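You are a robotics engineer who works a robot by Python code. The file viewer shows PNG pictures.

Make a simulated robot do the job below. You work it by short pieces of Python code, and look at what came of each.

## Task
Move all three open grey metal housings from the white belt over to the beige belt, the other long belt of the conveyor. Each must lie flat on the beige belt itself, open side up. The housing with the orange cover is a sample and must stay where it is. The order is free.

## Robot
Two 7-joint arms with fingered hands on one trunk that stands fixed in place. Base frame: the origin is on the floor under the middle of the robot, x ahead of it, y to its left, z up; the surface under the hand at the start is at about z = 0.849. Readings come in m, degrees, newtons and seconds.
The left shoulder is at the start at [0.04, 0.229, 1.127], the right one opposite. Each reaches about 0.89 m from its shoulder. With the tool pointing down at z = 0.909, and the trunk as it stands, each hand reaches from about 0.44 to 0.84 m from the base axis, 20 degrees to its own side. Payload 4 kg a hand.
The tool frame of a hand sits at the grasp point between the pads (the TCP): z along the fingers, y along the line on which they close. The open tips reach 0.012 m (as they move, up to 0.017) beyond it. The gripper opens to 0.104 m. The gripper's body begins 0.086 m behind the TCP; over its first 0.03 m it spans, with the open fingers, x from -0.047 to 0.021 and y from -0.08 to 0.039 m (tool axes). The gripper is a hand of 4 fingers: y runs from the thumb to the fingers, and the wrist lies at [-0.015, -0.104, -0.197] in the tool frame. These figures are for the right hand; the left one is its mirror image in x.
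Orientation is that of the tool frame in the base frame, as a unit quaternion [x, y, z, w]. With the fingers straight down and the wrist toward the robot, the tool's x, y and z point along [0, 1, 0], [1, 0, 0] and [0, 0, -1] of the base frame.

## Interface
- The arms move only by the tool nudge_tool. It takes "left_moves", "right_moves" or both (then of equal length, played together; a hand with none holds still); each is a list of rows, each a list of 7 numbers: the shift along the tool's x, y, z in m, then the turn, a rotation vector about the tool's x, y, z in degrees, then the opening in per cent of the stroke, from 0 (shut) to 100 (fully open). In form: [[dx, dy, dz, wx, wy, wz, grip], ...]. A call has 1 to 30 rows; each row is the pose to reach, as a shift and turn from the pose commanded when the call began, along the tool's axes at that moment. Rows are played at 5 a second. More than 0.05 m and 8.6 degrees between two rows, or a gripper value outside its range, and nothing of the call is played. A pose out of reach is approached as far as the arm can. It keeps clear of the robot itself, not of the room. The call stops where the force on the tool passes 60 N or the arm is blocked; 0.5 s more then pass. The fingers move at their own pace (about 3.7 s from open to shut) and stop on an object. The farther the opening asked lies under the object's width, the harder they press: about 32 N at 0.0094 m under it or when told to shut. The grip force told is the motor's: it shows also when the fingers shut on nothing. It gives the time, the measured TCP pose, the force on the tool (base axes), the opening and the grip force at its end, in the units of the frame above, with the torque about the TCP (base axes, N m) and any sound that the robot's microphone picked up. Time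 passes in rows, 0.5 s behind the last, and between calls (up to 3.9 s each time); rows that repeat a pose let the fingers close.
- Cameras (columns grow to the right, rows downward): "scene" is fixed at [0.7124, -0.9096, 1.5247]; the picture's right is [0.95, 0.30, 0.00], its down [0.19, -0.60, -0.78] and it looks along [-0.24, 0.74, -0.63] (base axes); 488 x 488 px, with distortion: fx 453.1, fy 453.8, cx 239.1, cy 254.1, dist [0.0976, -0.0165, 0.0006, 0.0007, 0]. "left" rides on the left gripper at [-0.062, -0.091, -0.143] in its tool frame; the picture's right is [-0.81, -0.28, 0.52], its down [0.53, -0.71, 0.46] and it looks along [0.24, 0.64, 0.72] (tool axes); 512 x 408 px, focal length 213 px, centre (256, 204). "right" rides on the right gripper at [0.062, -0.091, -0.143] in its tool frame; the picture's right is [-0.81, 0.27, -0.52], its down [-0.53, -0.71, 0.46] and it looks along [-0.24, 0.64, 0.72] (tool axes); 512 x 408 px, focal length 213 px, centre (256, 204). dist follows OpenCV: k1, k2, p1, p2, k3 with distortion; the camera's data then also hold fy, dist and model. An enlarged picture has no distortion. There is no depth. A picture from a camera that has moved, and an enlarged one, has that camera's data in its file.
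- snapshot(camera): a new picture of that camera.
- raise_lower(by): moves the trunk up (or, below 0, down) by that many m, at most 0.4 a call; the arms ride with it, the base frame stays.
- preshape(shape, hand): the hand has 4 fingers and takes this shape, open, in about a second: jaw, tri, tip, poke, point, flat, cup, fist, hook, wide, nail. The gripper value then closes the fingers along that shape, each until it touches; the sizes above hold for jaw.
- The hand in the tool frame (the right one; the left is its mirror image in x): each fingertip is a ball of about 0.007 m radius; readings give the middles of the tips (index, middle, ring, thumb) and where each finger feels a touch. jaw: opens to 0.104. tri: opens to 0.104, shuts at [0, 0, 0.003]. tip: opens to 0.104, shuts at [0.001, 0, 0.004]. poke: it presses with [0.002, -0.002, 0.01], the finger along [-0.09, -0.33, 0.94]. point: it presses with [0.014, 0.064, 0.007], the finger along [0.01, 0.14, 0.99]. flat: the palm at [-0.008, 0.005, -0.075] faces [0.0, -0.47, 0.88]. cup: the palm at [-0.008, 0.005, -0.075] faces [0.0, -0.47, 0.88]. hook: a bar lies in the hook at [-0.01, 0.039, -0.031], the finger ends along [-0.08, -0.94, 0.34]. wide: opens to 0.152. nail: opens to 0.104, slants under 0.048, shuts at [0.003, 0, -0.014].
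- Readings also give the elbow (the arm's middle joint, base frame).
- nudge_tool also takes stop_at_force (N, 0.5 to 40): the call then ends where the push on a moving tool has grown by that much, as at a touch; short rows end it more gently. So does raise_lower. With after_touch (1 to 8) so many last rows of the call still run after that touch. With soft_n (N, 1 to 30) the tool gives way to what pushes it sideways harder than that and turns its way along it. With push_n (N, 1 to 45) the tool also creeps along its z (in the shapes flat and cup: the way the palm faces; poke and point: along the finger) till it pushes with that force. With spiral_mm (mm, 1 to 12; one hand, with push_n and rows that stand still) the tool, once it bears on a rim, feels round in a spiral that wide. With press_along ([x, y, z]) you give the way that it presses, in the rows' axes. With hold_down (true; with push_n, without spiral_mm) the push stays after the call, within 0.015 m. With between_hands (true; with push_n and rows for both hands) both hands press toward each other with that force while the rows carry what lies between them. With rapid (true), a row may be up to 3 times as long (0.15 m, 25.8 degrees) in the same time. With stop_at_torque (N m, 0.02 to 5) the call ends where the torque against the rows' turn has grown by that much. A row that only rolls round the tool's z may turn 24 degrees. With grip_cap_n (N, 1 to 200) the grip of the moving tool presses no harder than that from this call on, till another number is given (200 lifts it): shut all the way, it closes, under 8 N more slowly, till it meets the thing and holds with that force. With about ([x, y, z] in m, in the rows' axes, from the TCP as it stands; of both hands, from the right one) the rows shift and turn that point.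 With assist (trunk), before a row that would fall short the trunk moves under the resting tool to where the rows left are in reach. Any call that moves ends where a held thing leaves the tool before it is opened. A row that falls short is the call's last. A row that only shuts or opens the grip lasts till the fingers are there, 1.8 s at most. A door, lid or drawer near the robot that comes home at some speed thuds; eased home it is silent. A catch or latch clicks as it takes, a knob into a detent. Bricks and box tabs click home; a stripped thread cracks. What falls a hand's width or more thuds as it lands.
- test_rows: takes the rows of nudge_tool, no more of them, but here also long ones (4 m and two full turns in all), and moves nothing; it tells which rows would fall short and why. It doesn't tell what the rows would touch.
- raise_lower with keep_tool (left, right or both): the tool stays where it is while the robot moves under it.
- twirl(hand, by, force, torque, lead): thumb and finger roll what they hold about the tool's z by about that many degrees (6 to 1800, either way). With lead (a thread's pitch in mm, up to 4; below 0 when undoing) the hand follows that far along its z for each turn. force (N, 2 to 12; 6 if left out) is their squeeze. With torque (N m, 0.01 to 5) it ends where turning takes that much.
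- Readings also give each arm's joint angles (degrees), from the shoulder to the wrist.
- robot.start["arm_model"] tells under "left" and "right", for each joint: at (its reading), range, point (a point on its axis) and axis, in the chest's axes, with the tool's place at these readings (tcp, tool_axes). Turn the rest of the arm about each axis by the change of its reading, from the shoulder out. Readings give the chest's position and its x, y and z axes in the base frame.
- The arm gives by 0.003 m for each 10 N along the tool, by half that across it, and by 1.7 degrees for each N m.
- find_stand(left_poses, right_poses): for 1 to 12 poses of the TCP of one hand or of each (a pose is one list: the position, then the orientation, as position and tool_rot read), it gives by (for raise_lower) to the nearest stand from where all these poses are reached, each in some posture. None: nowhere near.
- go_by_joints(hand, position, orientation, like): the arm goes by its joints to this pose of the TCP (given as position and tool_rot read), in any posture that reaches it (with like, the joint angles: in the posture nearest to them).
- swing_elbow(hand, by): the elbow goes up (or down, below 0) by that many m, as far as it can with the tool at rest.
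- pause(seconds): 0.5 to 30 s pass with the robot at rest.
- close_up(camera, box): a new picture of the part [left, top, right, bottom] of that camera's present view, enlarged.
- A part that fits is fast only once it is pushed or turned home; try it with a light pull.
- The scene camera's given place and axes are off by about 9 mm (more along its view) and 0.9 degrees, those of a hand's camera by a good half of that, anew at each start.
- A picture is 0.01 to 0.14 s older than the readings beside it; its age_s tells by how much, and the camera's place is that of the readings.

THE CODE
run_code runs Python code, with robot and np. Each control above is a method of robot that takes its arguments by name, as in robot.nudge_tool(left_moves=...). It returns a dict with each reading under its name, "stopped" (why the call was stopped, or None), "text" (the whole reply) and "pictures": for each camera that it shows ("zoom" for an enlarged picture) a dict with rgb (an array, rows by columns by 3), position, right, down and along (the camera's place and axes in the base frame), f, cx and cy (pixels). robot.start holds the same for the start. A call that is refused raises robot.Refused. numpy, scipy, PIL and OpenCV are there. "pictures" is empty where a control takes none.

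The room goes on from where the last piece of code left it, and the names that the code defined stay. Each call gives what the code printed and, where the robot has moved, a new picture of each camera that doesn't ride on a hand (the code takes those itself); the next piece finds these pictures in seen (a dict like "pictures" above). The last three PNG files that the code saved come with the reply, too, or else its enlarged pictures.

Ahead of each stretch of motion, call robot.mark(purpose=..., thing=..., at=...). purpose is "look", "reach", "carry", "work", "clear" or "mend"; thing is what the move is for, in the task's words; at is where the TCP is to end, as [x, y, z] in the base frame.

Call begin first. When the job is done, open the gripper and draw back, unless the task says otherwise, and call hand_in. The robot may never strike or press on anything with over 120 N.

Request:
begin()

```text
The code runs in /workdir/runs/start0.
clock: 0.0
left_position: [0.5774, 0.1453, 1.0843]
left_tool_rot: [0.706, 0.708, 0.0, 0.001]
left_wrist_force: [0.5, 0.3, 0.0]
left_torque: [-0.02, -0.01, 0.0]
left_width: 0.1035
left_finger_force: 0.1
left_shape: jaw
left_fingertips: [[-0.0068, 0.0579, 0.0036], [0.0116, 0.0589, 0.0038], [0.0279, 0.0608, 0.0003], [0.0002, -0.0593, 0.0029]]
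left_joint angles: [97.6, 39.0, -72.0, 104.7, 67.1, -93.9, 61.3]
left_elbow: [0.326, 0.4225, 1.1726]
right_position: [0.4786, -0.2718, 1.0281]
right_tool_rot: [0.707, 0.707, -0.002, 0.0]
right_wrist_force: [0.1, -0.8, 0.1]
right_torque: [0.01, -0.02, 0.0]
right_width: 0.1036
right_finger_force: 0.1
right_shape: jaw
right_fingertips: [[0.0065, 0.0581, 0.0022], [-0.0107, 0.0593, 0.0047], [-0.0281, 0.0587, 0.0], [0.0002, -0.0593, 0.0019]]
right_joint angles: [60.9, 57.8, -33.5, 129.2, 62.8, -103.5, 51.5]
right_elbow: [0.2236, -0.5107, 1.0522]
trunk travel left (down, up): [-0.333, 0.174]
chest position: [0.0151, 0.0002, 1.1273]
chest axes: [[0.9999, -0.0004, -0.0136], [0.0004, 1.0, 0.0], [0.0136, 0.0, 0.9999]]
at 0 s; pictures: scene
```

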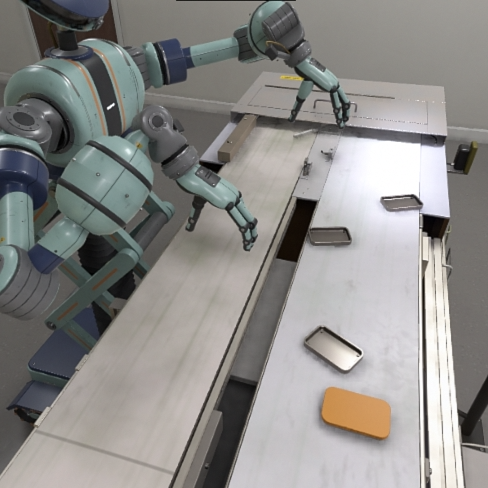

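```python
from PIL import Image
import json
print({k:(v if k not in('pictures','arm_model','text') else '..') for k,v in robot.start.items()})
print(robot.start['arm_model'])
sc=robot.start['pictures']['scene']
print({k:v for k,v in sc.items() if k!='rgb'})
def save(p,name,s=1):
    im=Image.fromarray(np.asarray(p['rgb']).astype(np.uint8))
    if s!=1: im=im.resize((int(im.width*s),int(im.height*s)),Image.LANCZOS)
    im.save(name)
L=robot.snapshot(camera='left')['pictures']['left']; R=robot.snapshot(camera='right')['pictures']['right']
for p in (L,R): print({k:v for k,v in p.items() if k!='rgb'})
save(sc,'s.png',2);save(L,'l.png',2);save(R,'r.png',2)
```

```text
{'stopped': None, 'text': '..', 'clock': 0.0, 'left_position': [0.5774, 0.1453, 1.0843], 'left_tool_rot': [0.706, 0.708, 0.0, 0.001], 'left_wrist_force': [0.5, 0.3, 0.0], 'left_torque': [-0.02, -0.01, 0.0], 'left_width': 0.1035, 'left_finger_force': 0.1, 'left_shape': 'jaw', 'left_fingertips': [[-0.0068, 0.0579, 0.0036], [0.0116, 0.0589, 0.0038], [0.0279, 0.0608, 0.0003], [0.0002, -0.0593, 0.0029]], 'left_joint angles': [97.6, 39.0, -72.0, 104.7, 67.1, -93.9, 61.3], 'left_elbow': [0.326, 0.4225, 1.1726], 'right_position': [0.4786, -0.2718, 1.0281], 'right_tool_rot': [0.707, 0.707, -0.002, 0.0], 'right_wrist_force': [0.1, -0.8, 0.1], 'right_torque': [0.01, -0.02, 0.0], 'right_width': 0.1036, 'right_finger_force': 0.1, 'right_shape': 'jaw', 'right_fingertips': [[0.0065, 0.0581, 0.0022], [-0.0107, 0.0593, 0.0047], [-0.0281, 0.0587, 0.0], [0.0002, -0.0593, 0.0019]], 'right_joint angles': [60.9, 57.8, -33.5, 129.2, 62.8, -103.5, 51.5], 'right_elbow': [0.2236, -0.5107, 1.0522], 'trunk travel left (down, up)': [-0.333, 0.174], 'chest position': [0.0151, 0.0002, 1.1273], 'chest axes': [[0.9999, -0.0004, -0.0136], [0.0004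, 1.0, 0.0], [0.0136, 0.0, 0.9999]], 'pictures': '..', 'arm_model': '..'}
{'left': {'at': [97.56, 38.97, -72.03, 104.72, 67.12, -93.88, 61.3], 'range': [[-66.0, 170.0], [-23.0, 147.0], [-147.0, 147.0], [2.0, 144.0], [-164.0, 164.0], [-115.0, 115.0], [-172.0, 172.0]], 'point': [[0.0247, 0.1579, 0.0007], [0.0247, 0.2289, 0.0007], [0.1042, 0.2939, 0.0123], [0.3064, 0.4231, 0.0515], [0.3669, 0.3475, 0.0932], [0.4385, 0.1598, 0.1684], [0.4728, 0.1599, 0.1254]], 'axis': [[0.0, -1.0, 0.0], [-0.145, 0.0, 0.9894], [-0.7693, -0.6289, -0.1127], [0.3299, -0.2399, -0.913], [-0.3337, 0.8751, -0.3505], [-0.6854, -0.4805, -0.5472], [-0.6232, -0.0017, 0.7821]], 'slides': [False, False, False, False, False, False, False], 'tcp': [0.5483, 0.1451, -0.026], 'tool_axes': [[-0.0014, 1.0, 0.0011], [0.9996, 0.0013, 0.027], [0.027, 0.0012, -0.9996]]}, 'right': {'at': [60.89, 57.8, -33.53, 129.24, 62.79, -103.48, 51.54], 'range': [[-66.0, 170.0], [-23.0, 147.0], [-147.0, 147.0], [2.0, 144.0], [-164.0, 164.0], [-115.0, 115.0], [-172.0, 172.0]], 'point': [[0.0247, -0.1579, 0.0007], [0.0247, -0.2289, 0.0007], [0.0732, -0.3163, -0.0254], [0.2108, -0.5115, -0.0709], [0.2705, -0.4487, -0.0108], [0.341, -0.2849, 0.1086], [0.3752, -0.285, 0.0656]], 'axis': [[0.0, -1.0, 0.0], [-0.4746, 0.0, -0.8802], [0.4691, -0.8462, -0.2529], [-0.3588, -0.4443, 0.8209], [0.3282, 0.7633, 0.5565], [0.6131, -0.6203, 0.4892], [0.6223, -0.0023, -0.7828]], 'slides': [False, False, False, False, False, False, False], 'tcp': [0.4505, -0.2705, -0.0859], 'tool_axes': [[-0.0002, 1.0, -0.0031], [0.9997, 0.0003, 0.0259], [0.0259, -0.0031, -0.9997]]}}
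{'position': array([ 0.7124, -0.9096,  1.5247]), 'right': array([0.953, 0.303, 0.   ]), 'down': array([ 0.1894, -0.5957, -0.7805]), 'along': array([-0.2365,  0.7438, -0.6251]), 'f': 453.1, 'cx': 239.1, 'cy': 254.1, 'fy': 453.8, 'dist': array([ 0.0976, -0.0165,  0.0006,  0.0007,  0.    ]), 'model': 'radial', 'age_s': 0.073}
{'position': array([0.4864, 0.0817, 1.2278]), 'right': array([-0.2738, -0.8094, -0.5194]), 'down': array([-0.7139,  0.5329, -0.4541]), 'along': array([ 0.6444,  0.2466, -0.7238]), 'f': 212.8, 'cx': 256.0, 'cy': 204.0, 'age_s': 0.036}
{'position': array([ 0.3882, -0.2065,  1.1713]), 'right': array([ 0.2767, -0.8088,  0.5189]), 'down': array([-0.7143, -0.5344, -0.4519]), 'along': array([ 0.6428, -0.2456, -0.7256]), 'f': 212.8, 'cx': 256.0, 'cy': 204.0, 'age_s': 0.014}
at 0 s; pictures: s.png, l.png, r.png
```

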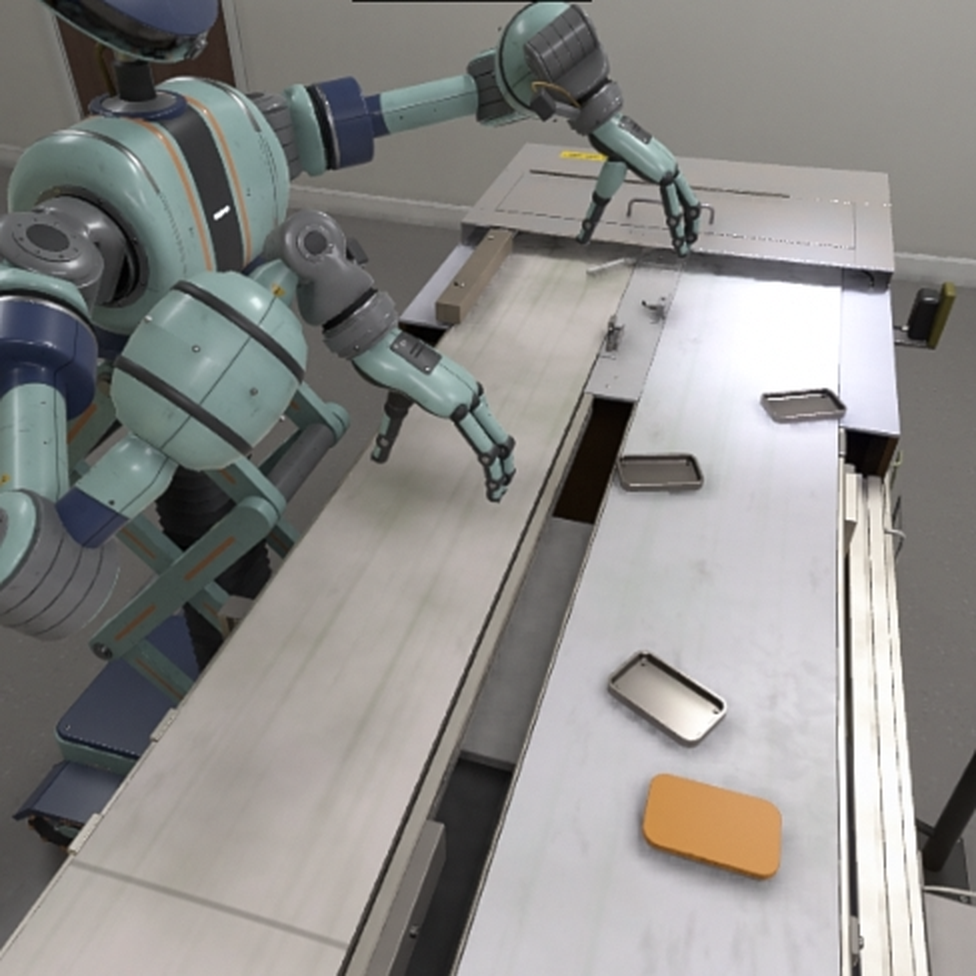

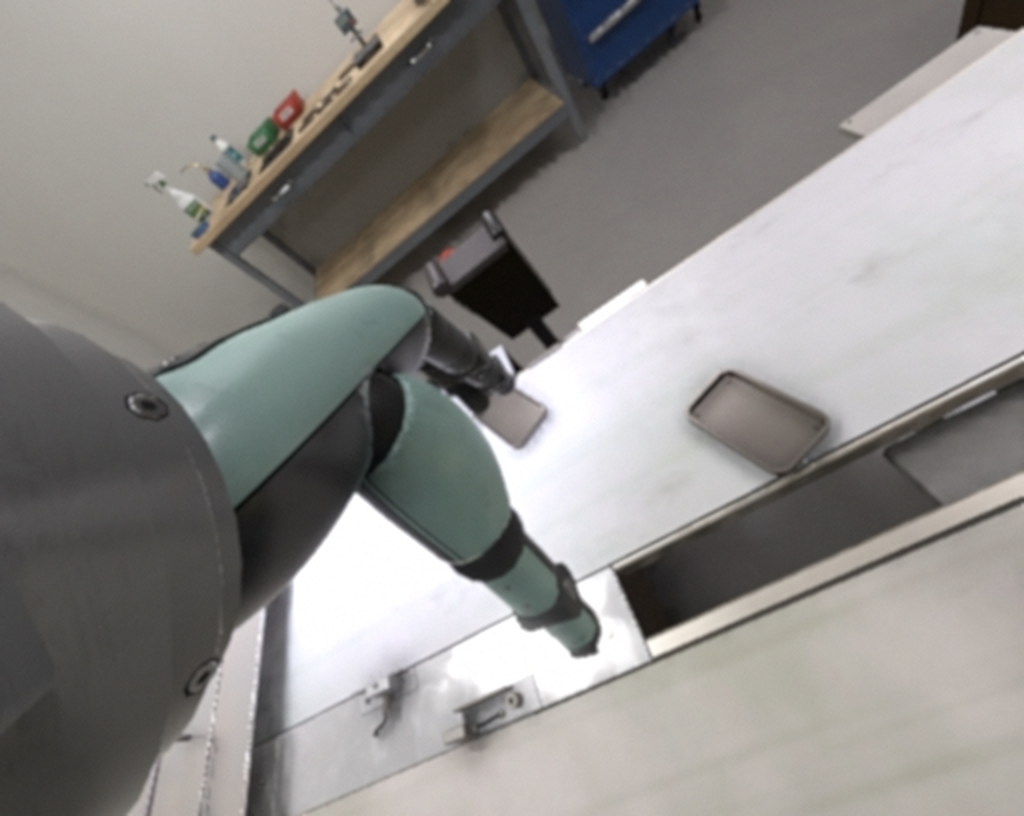

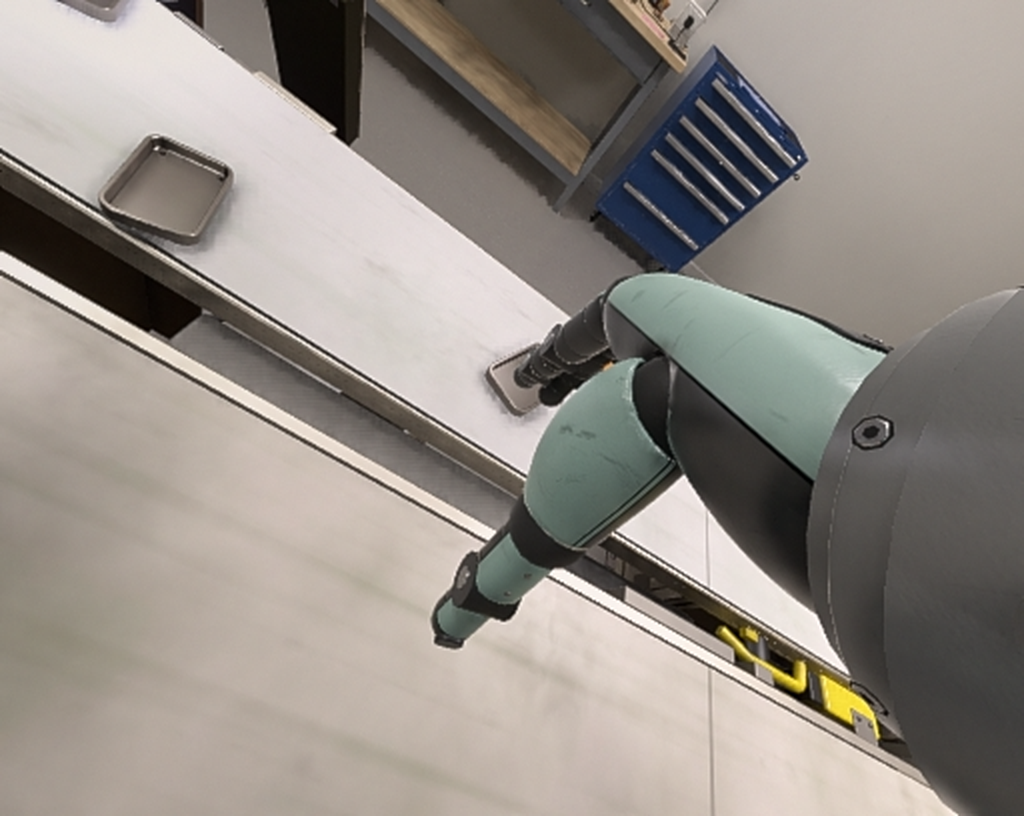

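```python
Z={}
for n,b in dict(A=[294,310,374,390],B=[290,196,370,276],C=[362,162,442,242]).items():
    Z[n]=robot.close_up(camera='scene',box=b)['pictures']['zoom']
    print({k:v for k,v in Z[n].items() if k!='rgb'}, Z[n]['rgb'].shape)
    save(Z[n],'z%s.png'%n,2)
```

```text
{'position': array([ 0.7124, -0.9096,  1.5247]), 'right': array([0.953, 0.303, 0.   ]), 'down': array([ 0.1894, -0.5957, -0.7805]), 'along': array([-0.2365,  0.7438, -0.6251]), 'f': 2793.6, 'cx': -335.0, 'cy': -340.2, 'age_s': 0.073} (488, 488, 3)
{'position': array([ 0.7124, -0.9096,  1.5247]), 'right': array([0.953, 0.303, 0.   ]), 'down': array([ 0.1894, -0.5957, -0.7805]), 'along': array([-0.2365,  0.7438, -0.6251]), 'f': 2773.7, 'cx': -308.7, 'cy': 354.3, 'age_s': 0.073} (488, 488, 3)
{'position': array([ 0.7124, -0.9096,  1.5247]), 'right': array([0.953, 0.303, 0.   ]), 'down': array([ 0.1894, -0.5957, -0.7805]), 'along': array([-0.2365,  0.7438, -0.6251]), 'f': 2796.4, 'cx': -745.3, 'cy': 561.6, 'age_s': 0.073} (488, 488, 3)
at 0 s; pictures: zA.png, zB.png, zC.png
```

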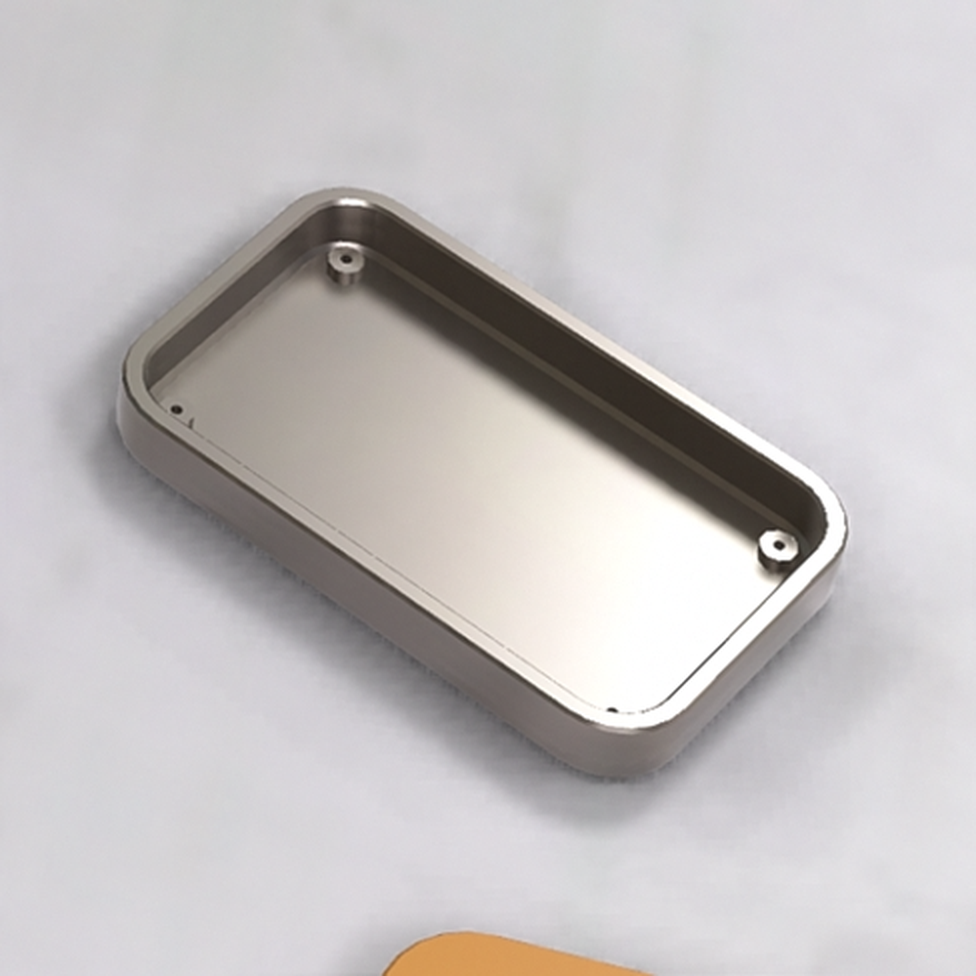

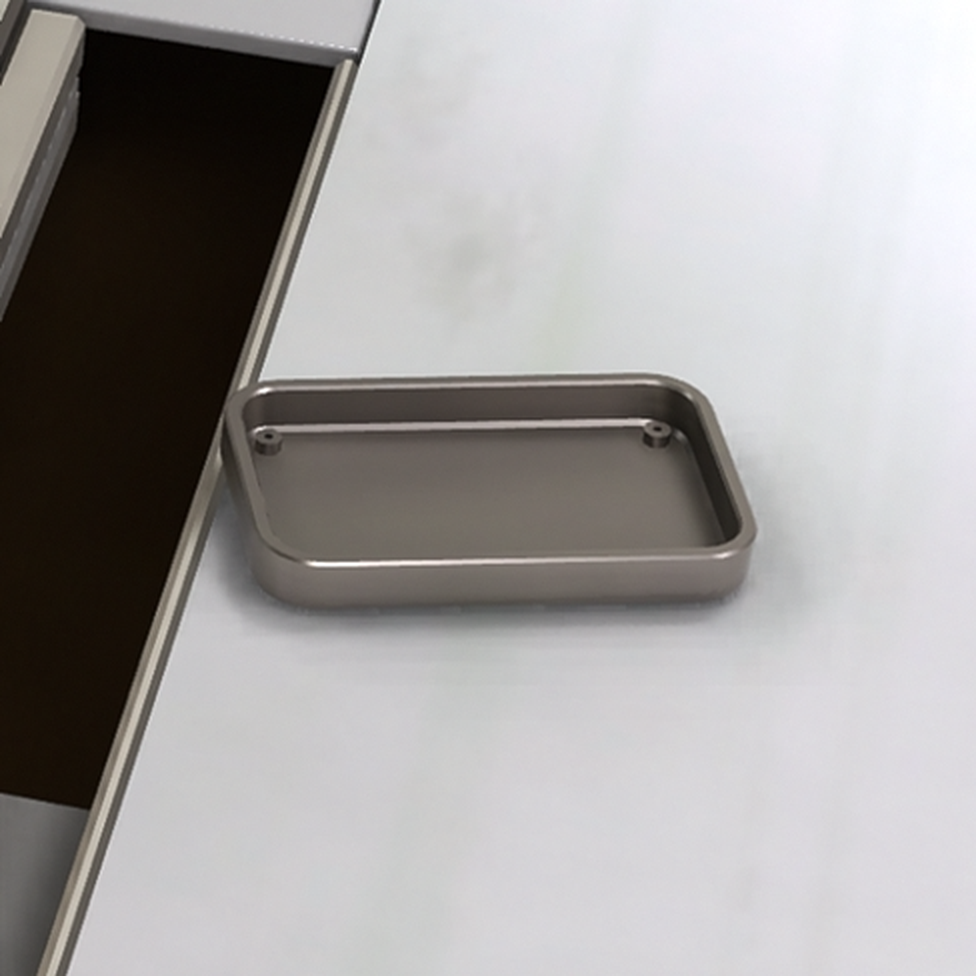

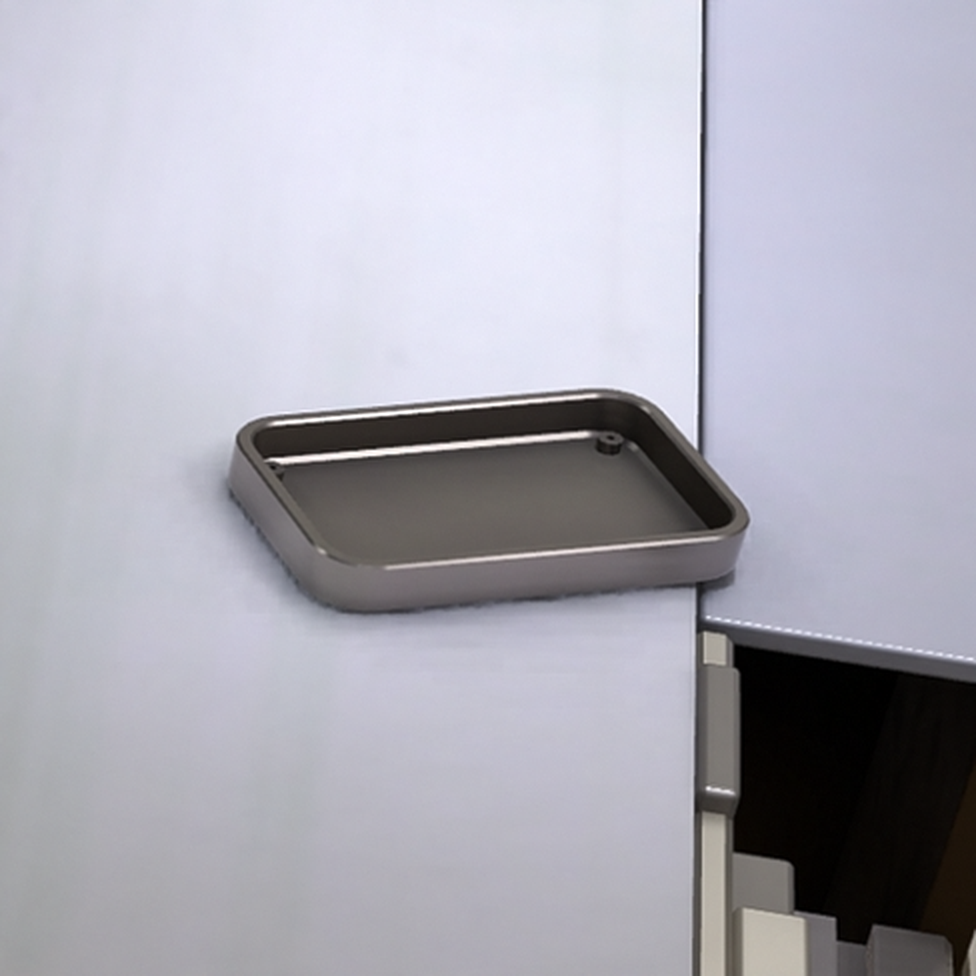

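```python
Z['LB']=robot.close_up(camera='left',box=[330,172,430,252])['pictures']['zoom']
Z['RB']=robot.close_up(camera='right',box=[33,55,133,135])['pictures']['zoom']
Z['LC']=robot.close_up(camera='left',box=[205,160,305,240])['pictures']['zoom']
for n in ('LB','RB','LC'):
    print({k:v for k,v in Z[n].items() if k!='rgb'}, Z[n]['rgb'].shape)
    save(Z[n],'z%s.png'%n,2)
```

```text
{'position': array([0.4864, 0.0817, 1.2278]), 'right': array([-0.2738, -0.8094, -0.5194]), 'down': array([-0.7139,  0.5329, -0.4541]), 'along': array([ 0.6444,  0.2466, -0.7238]), 'f': 1085.1, 'cx': -376.4, 'cy': 163.2, 'age_s': 0.036} (408, 512, 3)
{'position': array([ 0.3882, -0.2065,  1.1713]), 'right': array([ 0.2767, -0.8088,  0.5189]), 'down': array([-0.7143, -0.5344, -0.4519]), 'along': array([ 0.6428, -0.2456, -0.7256]), 'f': 1085.1, 'cx': 1138.3, 'cy': 759.9, 'age_s': 0.014} (408, 512, 3)
{'position': array([0.4864, 0.0817, 1.2278]), 'right': array([-0.2738, -0.8094, -0.5194]), 'down': array([-0.7139,  0.5329, -0.4541]), 'along': array([ 0.6444,  0.2466, -0.7238]), 'f': 1085.1, 'cx': 261.1, 'cy': 224.4, 'age_s': 0.036} (408, 512, 3)
at 0 s; pictures: zLB.png, zRB.png, zLC.png
```

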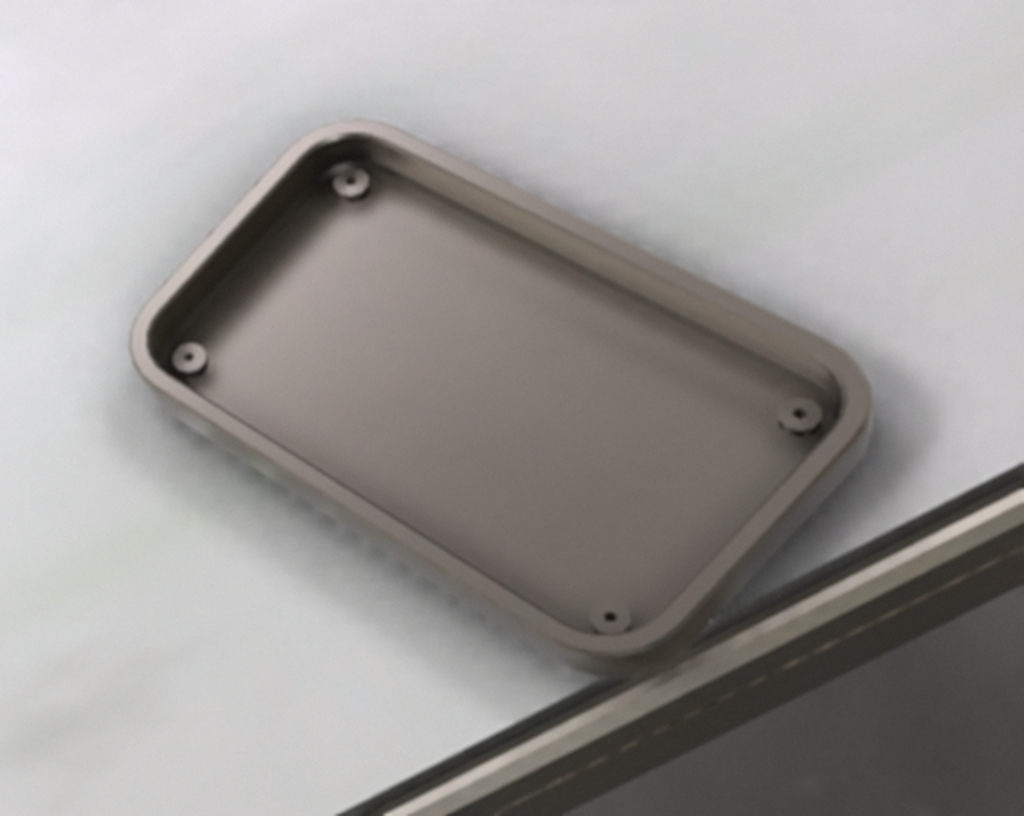

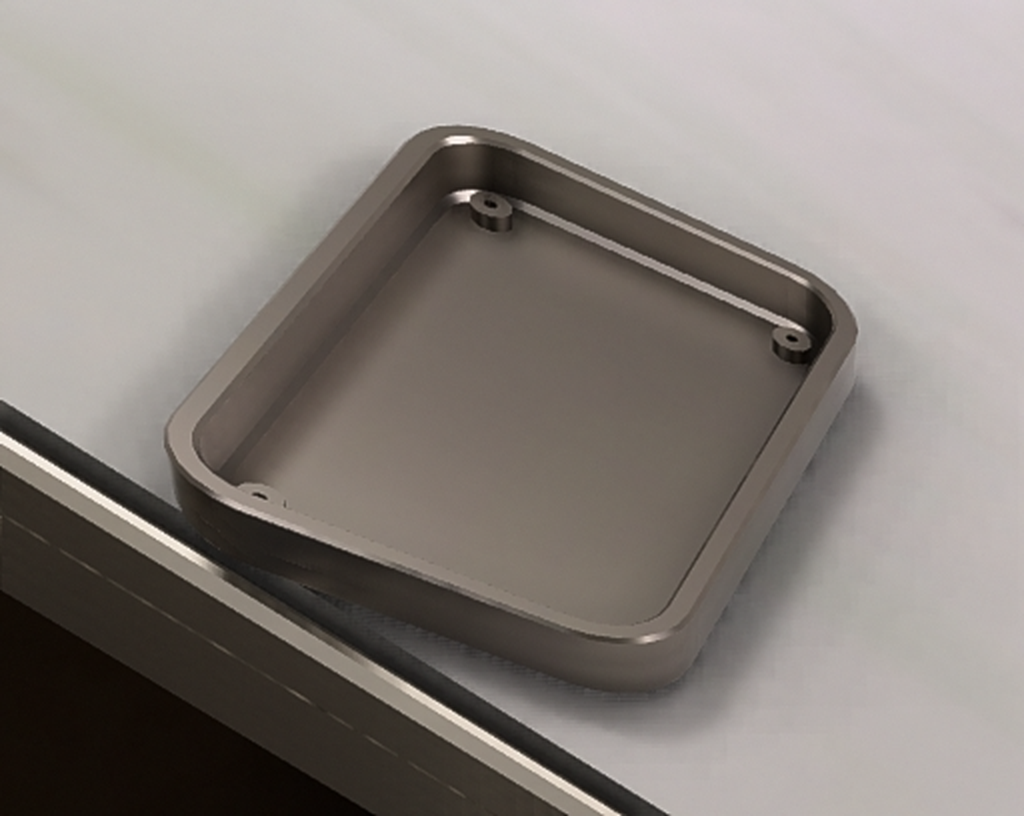

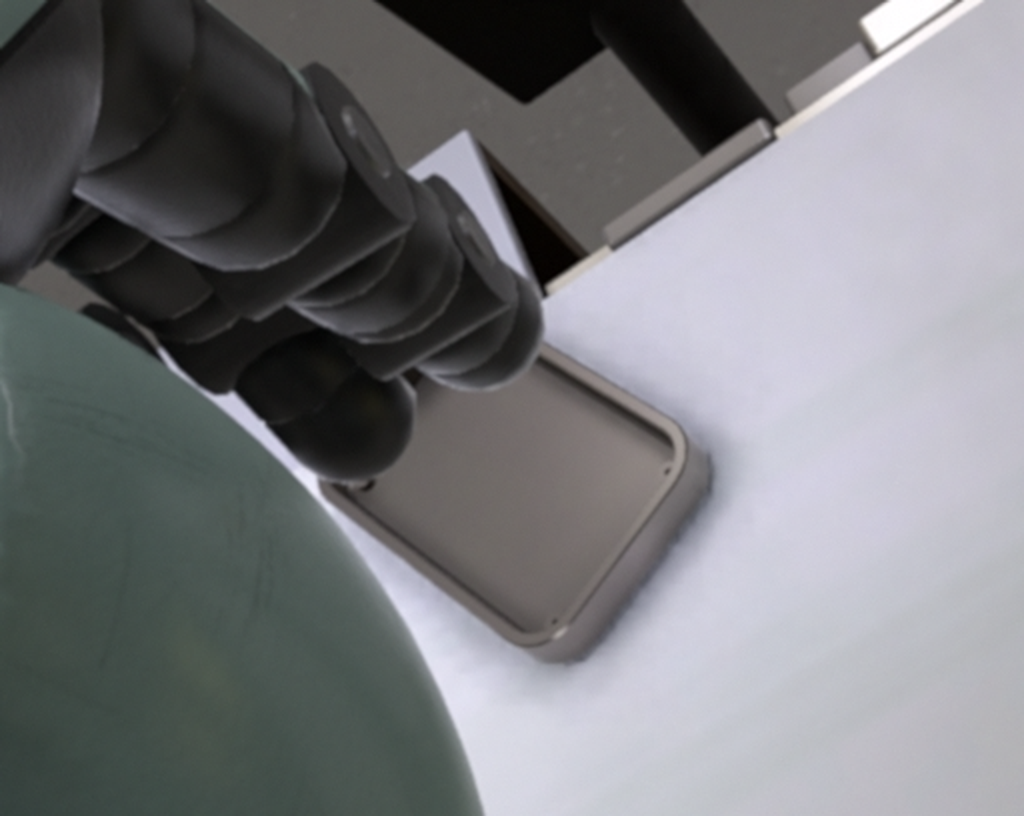

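```python
import cv2
from scipy.spatial.transform import Rotation as Rot
from scipy.optimize import least_squares
def ray(p,u,v):
    if 'dist' in p:
        K=np.array([[p['f'],0,p['cx']],[0,p['fy'],p['cy']],[0,0,1]])
        x,y=cv2.undistortPoints(np.array([[[u,v]]],float),K,np.array(p['dist']))[0,0]
    else:
        x,y=(u-p['cx'])/p['f'],(v-p['cy'])/p['f']
    d=p['right']*x+p['down']*y+p['along']
    return p['position'],d/np.linalg.norm(d)
def onz(p,u,v,z):
    o,d=ray(p,u,v); return o+d*(z-o[2])/d[2]
def tri(rs):
    A=np.zeros((3,3));b=np.zeros(3)
    for o,d in rs:
        M=np.eye(3)-np.outer(d,d);A+=M;b+=M@o
    X=np.linalg.solve(A,b)
    return X,[round(float(np.linalg.norm(np.cross(X-o,d))),4) for o,d in rs]
def proj(p,X):
    X=np.atleast_2d(X)-p['position']
    c=np.stack([X@p['right'],X@p['down'],X@p['along']],1)
    if 'dist' in p:
        K=np.array([[p['f'],0,p['cx']],[0,p['fy'],p['cy']],[0,0,1]])
        return cv2.projectPoints(c,np.zeros(3),np.zeros(3),K,np.array(p['dist']))[0][:,0]
    return np.stack([p['cx']+p['f']*c[:,0]/c[:,2],p['cy']+p['f']*c[:,1]/c[:,2]],1)
np.set_printoptions(precision=4,suppress=True)
r2=lambda n,u,v: ray(Z[n],u/2,v/2)
print('B far left',tri([r2('B',657,429),r2('LB',189,357),r2('RB',491,205)]), tri([r2('LB',189,357),r2('RB',491,205)]))
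print('B far right',tri([r2('LB',351,180),r2('RB',791,338)]))
print('B near left',tri([r2('B',268,436),r2('LB',610,617),r2('RB',260,495)]),tri([r2('LB',610,617),r2('RB',260,495)]))
print('C near left',tri([r2('C',275,467),r2('LC',555,622)]))
for z in (0.856,):
    for n,pts in dict(A=[(346,259),(779,545),(612,710),(177,409)],B=[(657,429),(268,436)],LB=[(189,357),(351,180),(799,413),(610,617)],RB=[(491,205),(791,338),(260,495)],C=[(275,467),(610,439)],LC=[(555,622),(668,470)]).items():
        print(n,[onz(Z[n],u/2,v/2,z) for u,v in pts])
for nm,pts in dict(beige_near=[(75,855),(300,525),(440,345)],beige_far=[(340,970),(500,600),(595,370)],white_near=[(458,970),(580,580),(637,402)],white_far=[(840,970),(840,430)],orange=[(650,775),(780,802),(778,875),(642,835)]).items():
    print(nm,[onz(sc,u/2,v/2,0.849) for u,v in pts])
```

```text
B far left (array([0.6815, 0.0465, 0.8651]), [0.0037, 0.0017, 0.0047]) (array([0.677 , 0.0459, 0.873 ]), [0.0008, 0.0008])
B far right (array([0.6905, 0.0076, 0.873 ]), [0.0009, 0.0009])
B near left (array([0.608 , 0.0207, 0.8656]), [0.0046, 0.0016, 0.0047]) (array([0.6062, 0.0212, 0.8727]), [0.0007, 0.0007])
C near left (array([0.7636, 0.2133, 0.8648]), [0.0013, 0.0013])
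A [array([ 0.6847, -0.2918,  0.856 ]), array([ 0.7562, -0.3287,  0.856 ]), array([ 0.7363, -0.3668,  0.856 ]), array([ 0.665 , -0.3301,  0.856 ])]
B [array([0.6814, 0.0533, 0.856 ]), array([0.6056, 0.0266, 0.856 ])]
LB [array([0.687 , 0.0439, 0.856 ]), array([0.7013, 0.0036, 0.856 ]), array([ 0.6267, -0.0221,  0.856 ]), array([0.6125, 0.018 , 0.856 ])]
RB [array([0.6924, 0.0603, 0.856 ]), array([0.7064, 0.0198, 0.856 ]), array([0.6174, 0.0339, 0.856 ])]
C [array([0.7652, 0.2301, 0.856 ]), array([0.8365, 0.2652, 0.856 ])]
LC [array([0.7688, 0.2158, 0.856 ]), array([0.788 , 0.1779, 0.856 ])]
beige_near [array([ 0.2852, -0.6201,  0.849 ]), array([ 0.2688, -0.198 ,  0.849 ]), array([0.2799, 0.2573, 0.849 ])]
beige_far [array([ 0.5225, -0.6405,  0.849 ]), array([ 0.5257, -0.2464,  0.849 ]), array([0.5218, 0.2547, 0.849 ])]
white_near [array([ 0.6035, -0.6153,  0.849 ]), array([ 0.5995, -0.1906,  0.849 ]), array([0.5956, 0.186 , 0.849 ])]
white_far [array([ 0.862 , -0.5288,  0.849 ]), array([0.8598, 0.1949, 0.849 ])]
orange [array([ 0.71  , -0.4118,  0.849 ]), array([ 0.8165, -0.4034,  0.849 ]), array([ 0.8178, -0.47  ,  0.849 ]), array([ 0.7125, -0.4701,  0.849 ])]
at 0 s; pictures: none, as the robot has not moved
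```

```python
from PIL import ImageDraw
st=robot.start
def tips(st,h):
    return np.array(st[h+'_position'])+Rot.from_quat(st[h+'_tool_rot']).apply(np.array(st[h+'_fingertips']))
def overlay(p,X,name,s=2,r=None,col=(255,0,0)):
    im=Image.fromarray(np.asarray(p['rgb']).astype(np.uint8)); im=im.resize((im.width*s,im.height*s),Image.LANCZOS)
    d=ImageDraw.Draw(im)
    for x,(u,v) in zip(np.atleast_2d(X),proj(p,X)):
        u*=s;v*=s
        d.ellipse([u-1.5,v-1.5,u+1.5,v+1.5],fill=col)
        if r:
            rr=r*p['f']/((x-p['position'])@p['along'])*s
            d.ellipse([u-rr,v-rr,u+rr,v+rr],outline=col)
    im.save(name)
Z['SR']=robot.close_up(camera='scene',box=[178,175,268,265])['pictures']['zoom']
Z['SL']=robot.close_up(camera='scene',box=[278,65,358,145])['pictures']['zoom']
Z['SM']=robot.close_up(camera='scene',box=[270,130,350,210])['pictures']['zoom']
overlay(Z['SR'],tips(st,'right'),'a.png',r=0.007);overlay(Z['SL'],tips(st,'left'),'b.png',r=0.007);save(Z['SM'],'c.png',2)
print(proj(Z['SR'],tips(st,'right'))*2,proj(Z['SL'],tips(st,'left'))*2)
```

```text
[[826.129  693.1233]
 [804.0052 765.0911]
 [771.1796 803.2522]
 [167.1387 588.1977]] [[796.0415 776.929 ]
 [813.4205 741.5328]
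 [836.3505 693.6135]
 [206.3628 687.3394]]
at 0 s; pictures: a.png, b.png, c.png
```

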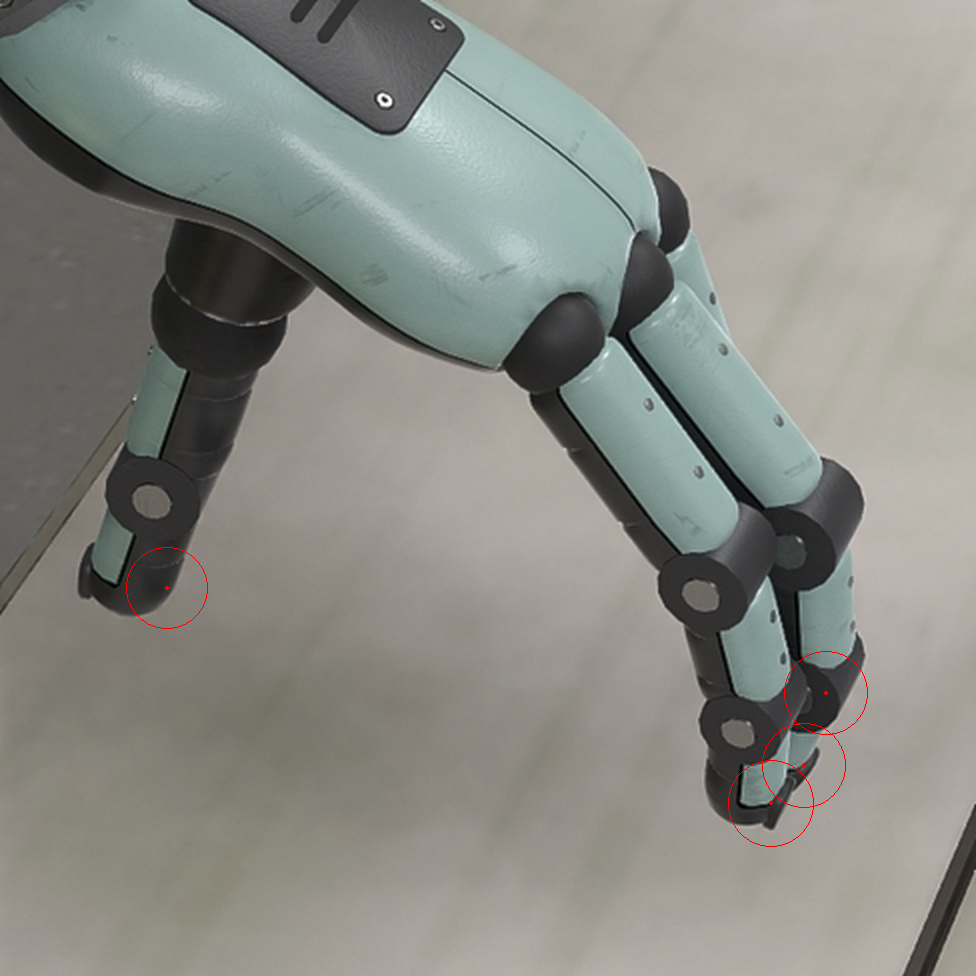

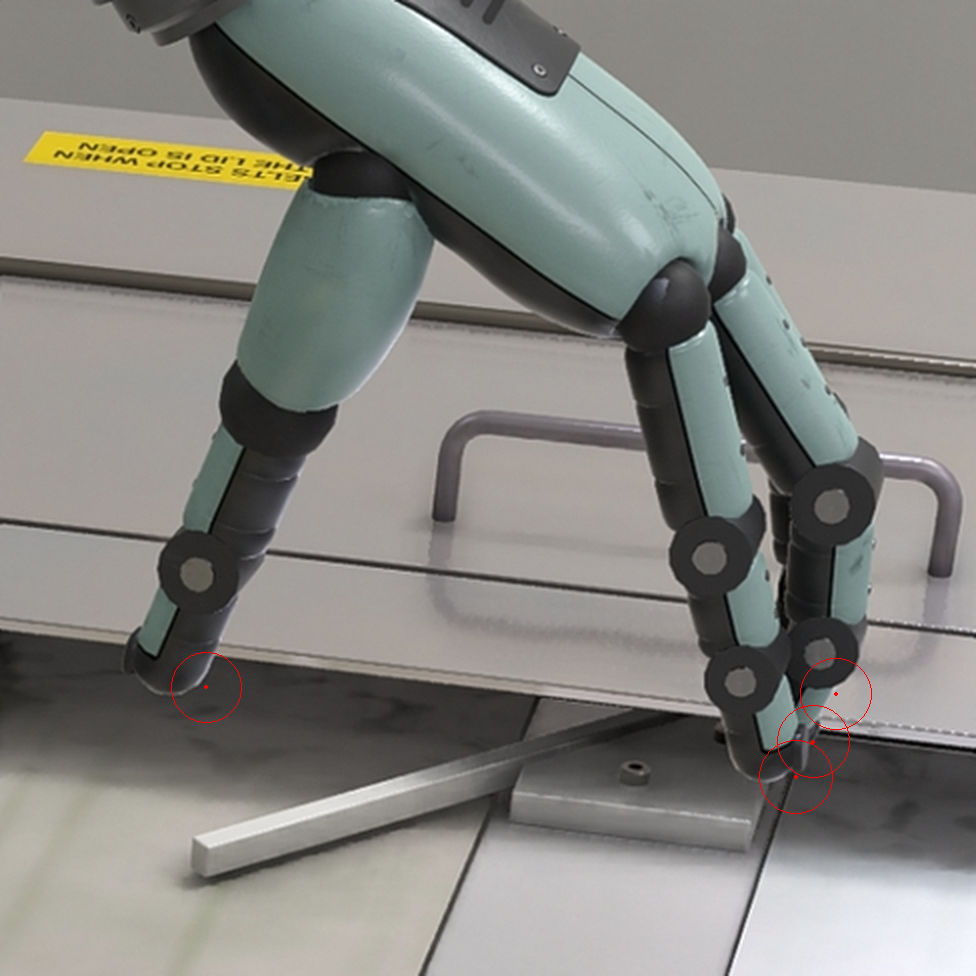

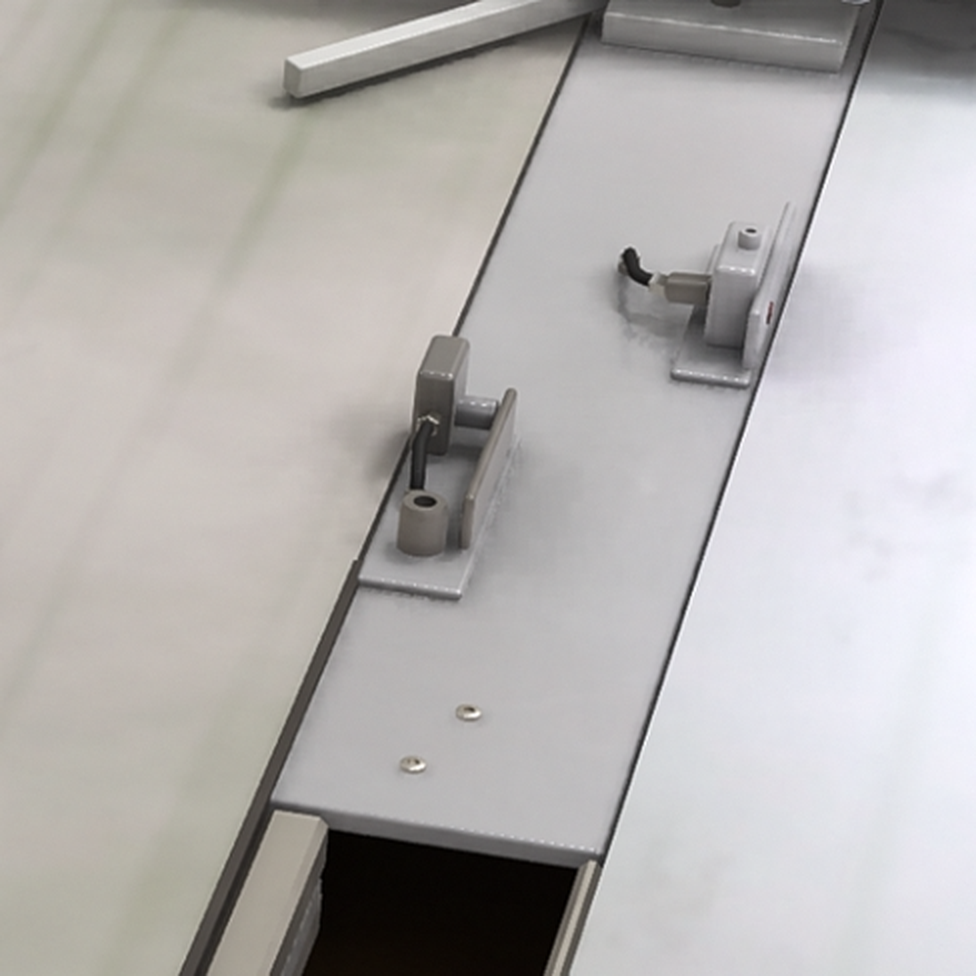

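```python
Z['LM']=robot.close_up(camera='left',box=[215,270,340,370])['pictures']['zoom']
Z['RT']=robot.close_up(camera='right',box=[185,265,285,345])['pictures']['zoom']
Z['RA']=robot.close_up(camera='right',box=[220,145,320,225])['pictures']['zoom']
overlay(Z['LM'],tips(st,'left'),'a.png',r=0.007);overlay(Z['RT'],tips(st,'right'),'b.png',r=0.007);overlay(Z['RA'],tips(st,'right'),'c.png',r=0.007)
print(proj(Z['LM'],tips(st,'left'))*2,proj(Z['LC'],tips(st,'left'))*2,proj(Z['RT'],tips(st,'right'))*2,proj(Z['RA'],tips(st,'right'))*2)
```

```text
[[ 252.191  -612.4622]
 [ 136.4622 -538.4058]
 [  18.8375 -493.6023]
 [ 530.8393  411.574 ]] [[ 416.6911  356.4744]
 [ 272.0336  449.0427]
 [ 125.006   505.0459]
 [ 764.9935 1636.4902]] [[ 858.1862 -711.3514]
 [ 980.8148 -616.3557]
 [1139.7481 -542.6775]
 [ 511.7853  578.3108]] [[ 501.1862  512.6486]
 [ 623.8148  607.6443]
 [ 782.7481  681.3225]
 [ 154.7853 1802.3108]]
at 0 s; pictures: a.png, b.png, c.png
```

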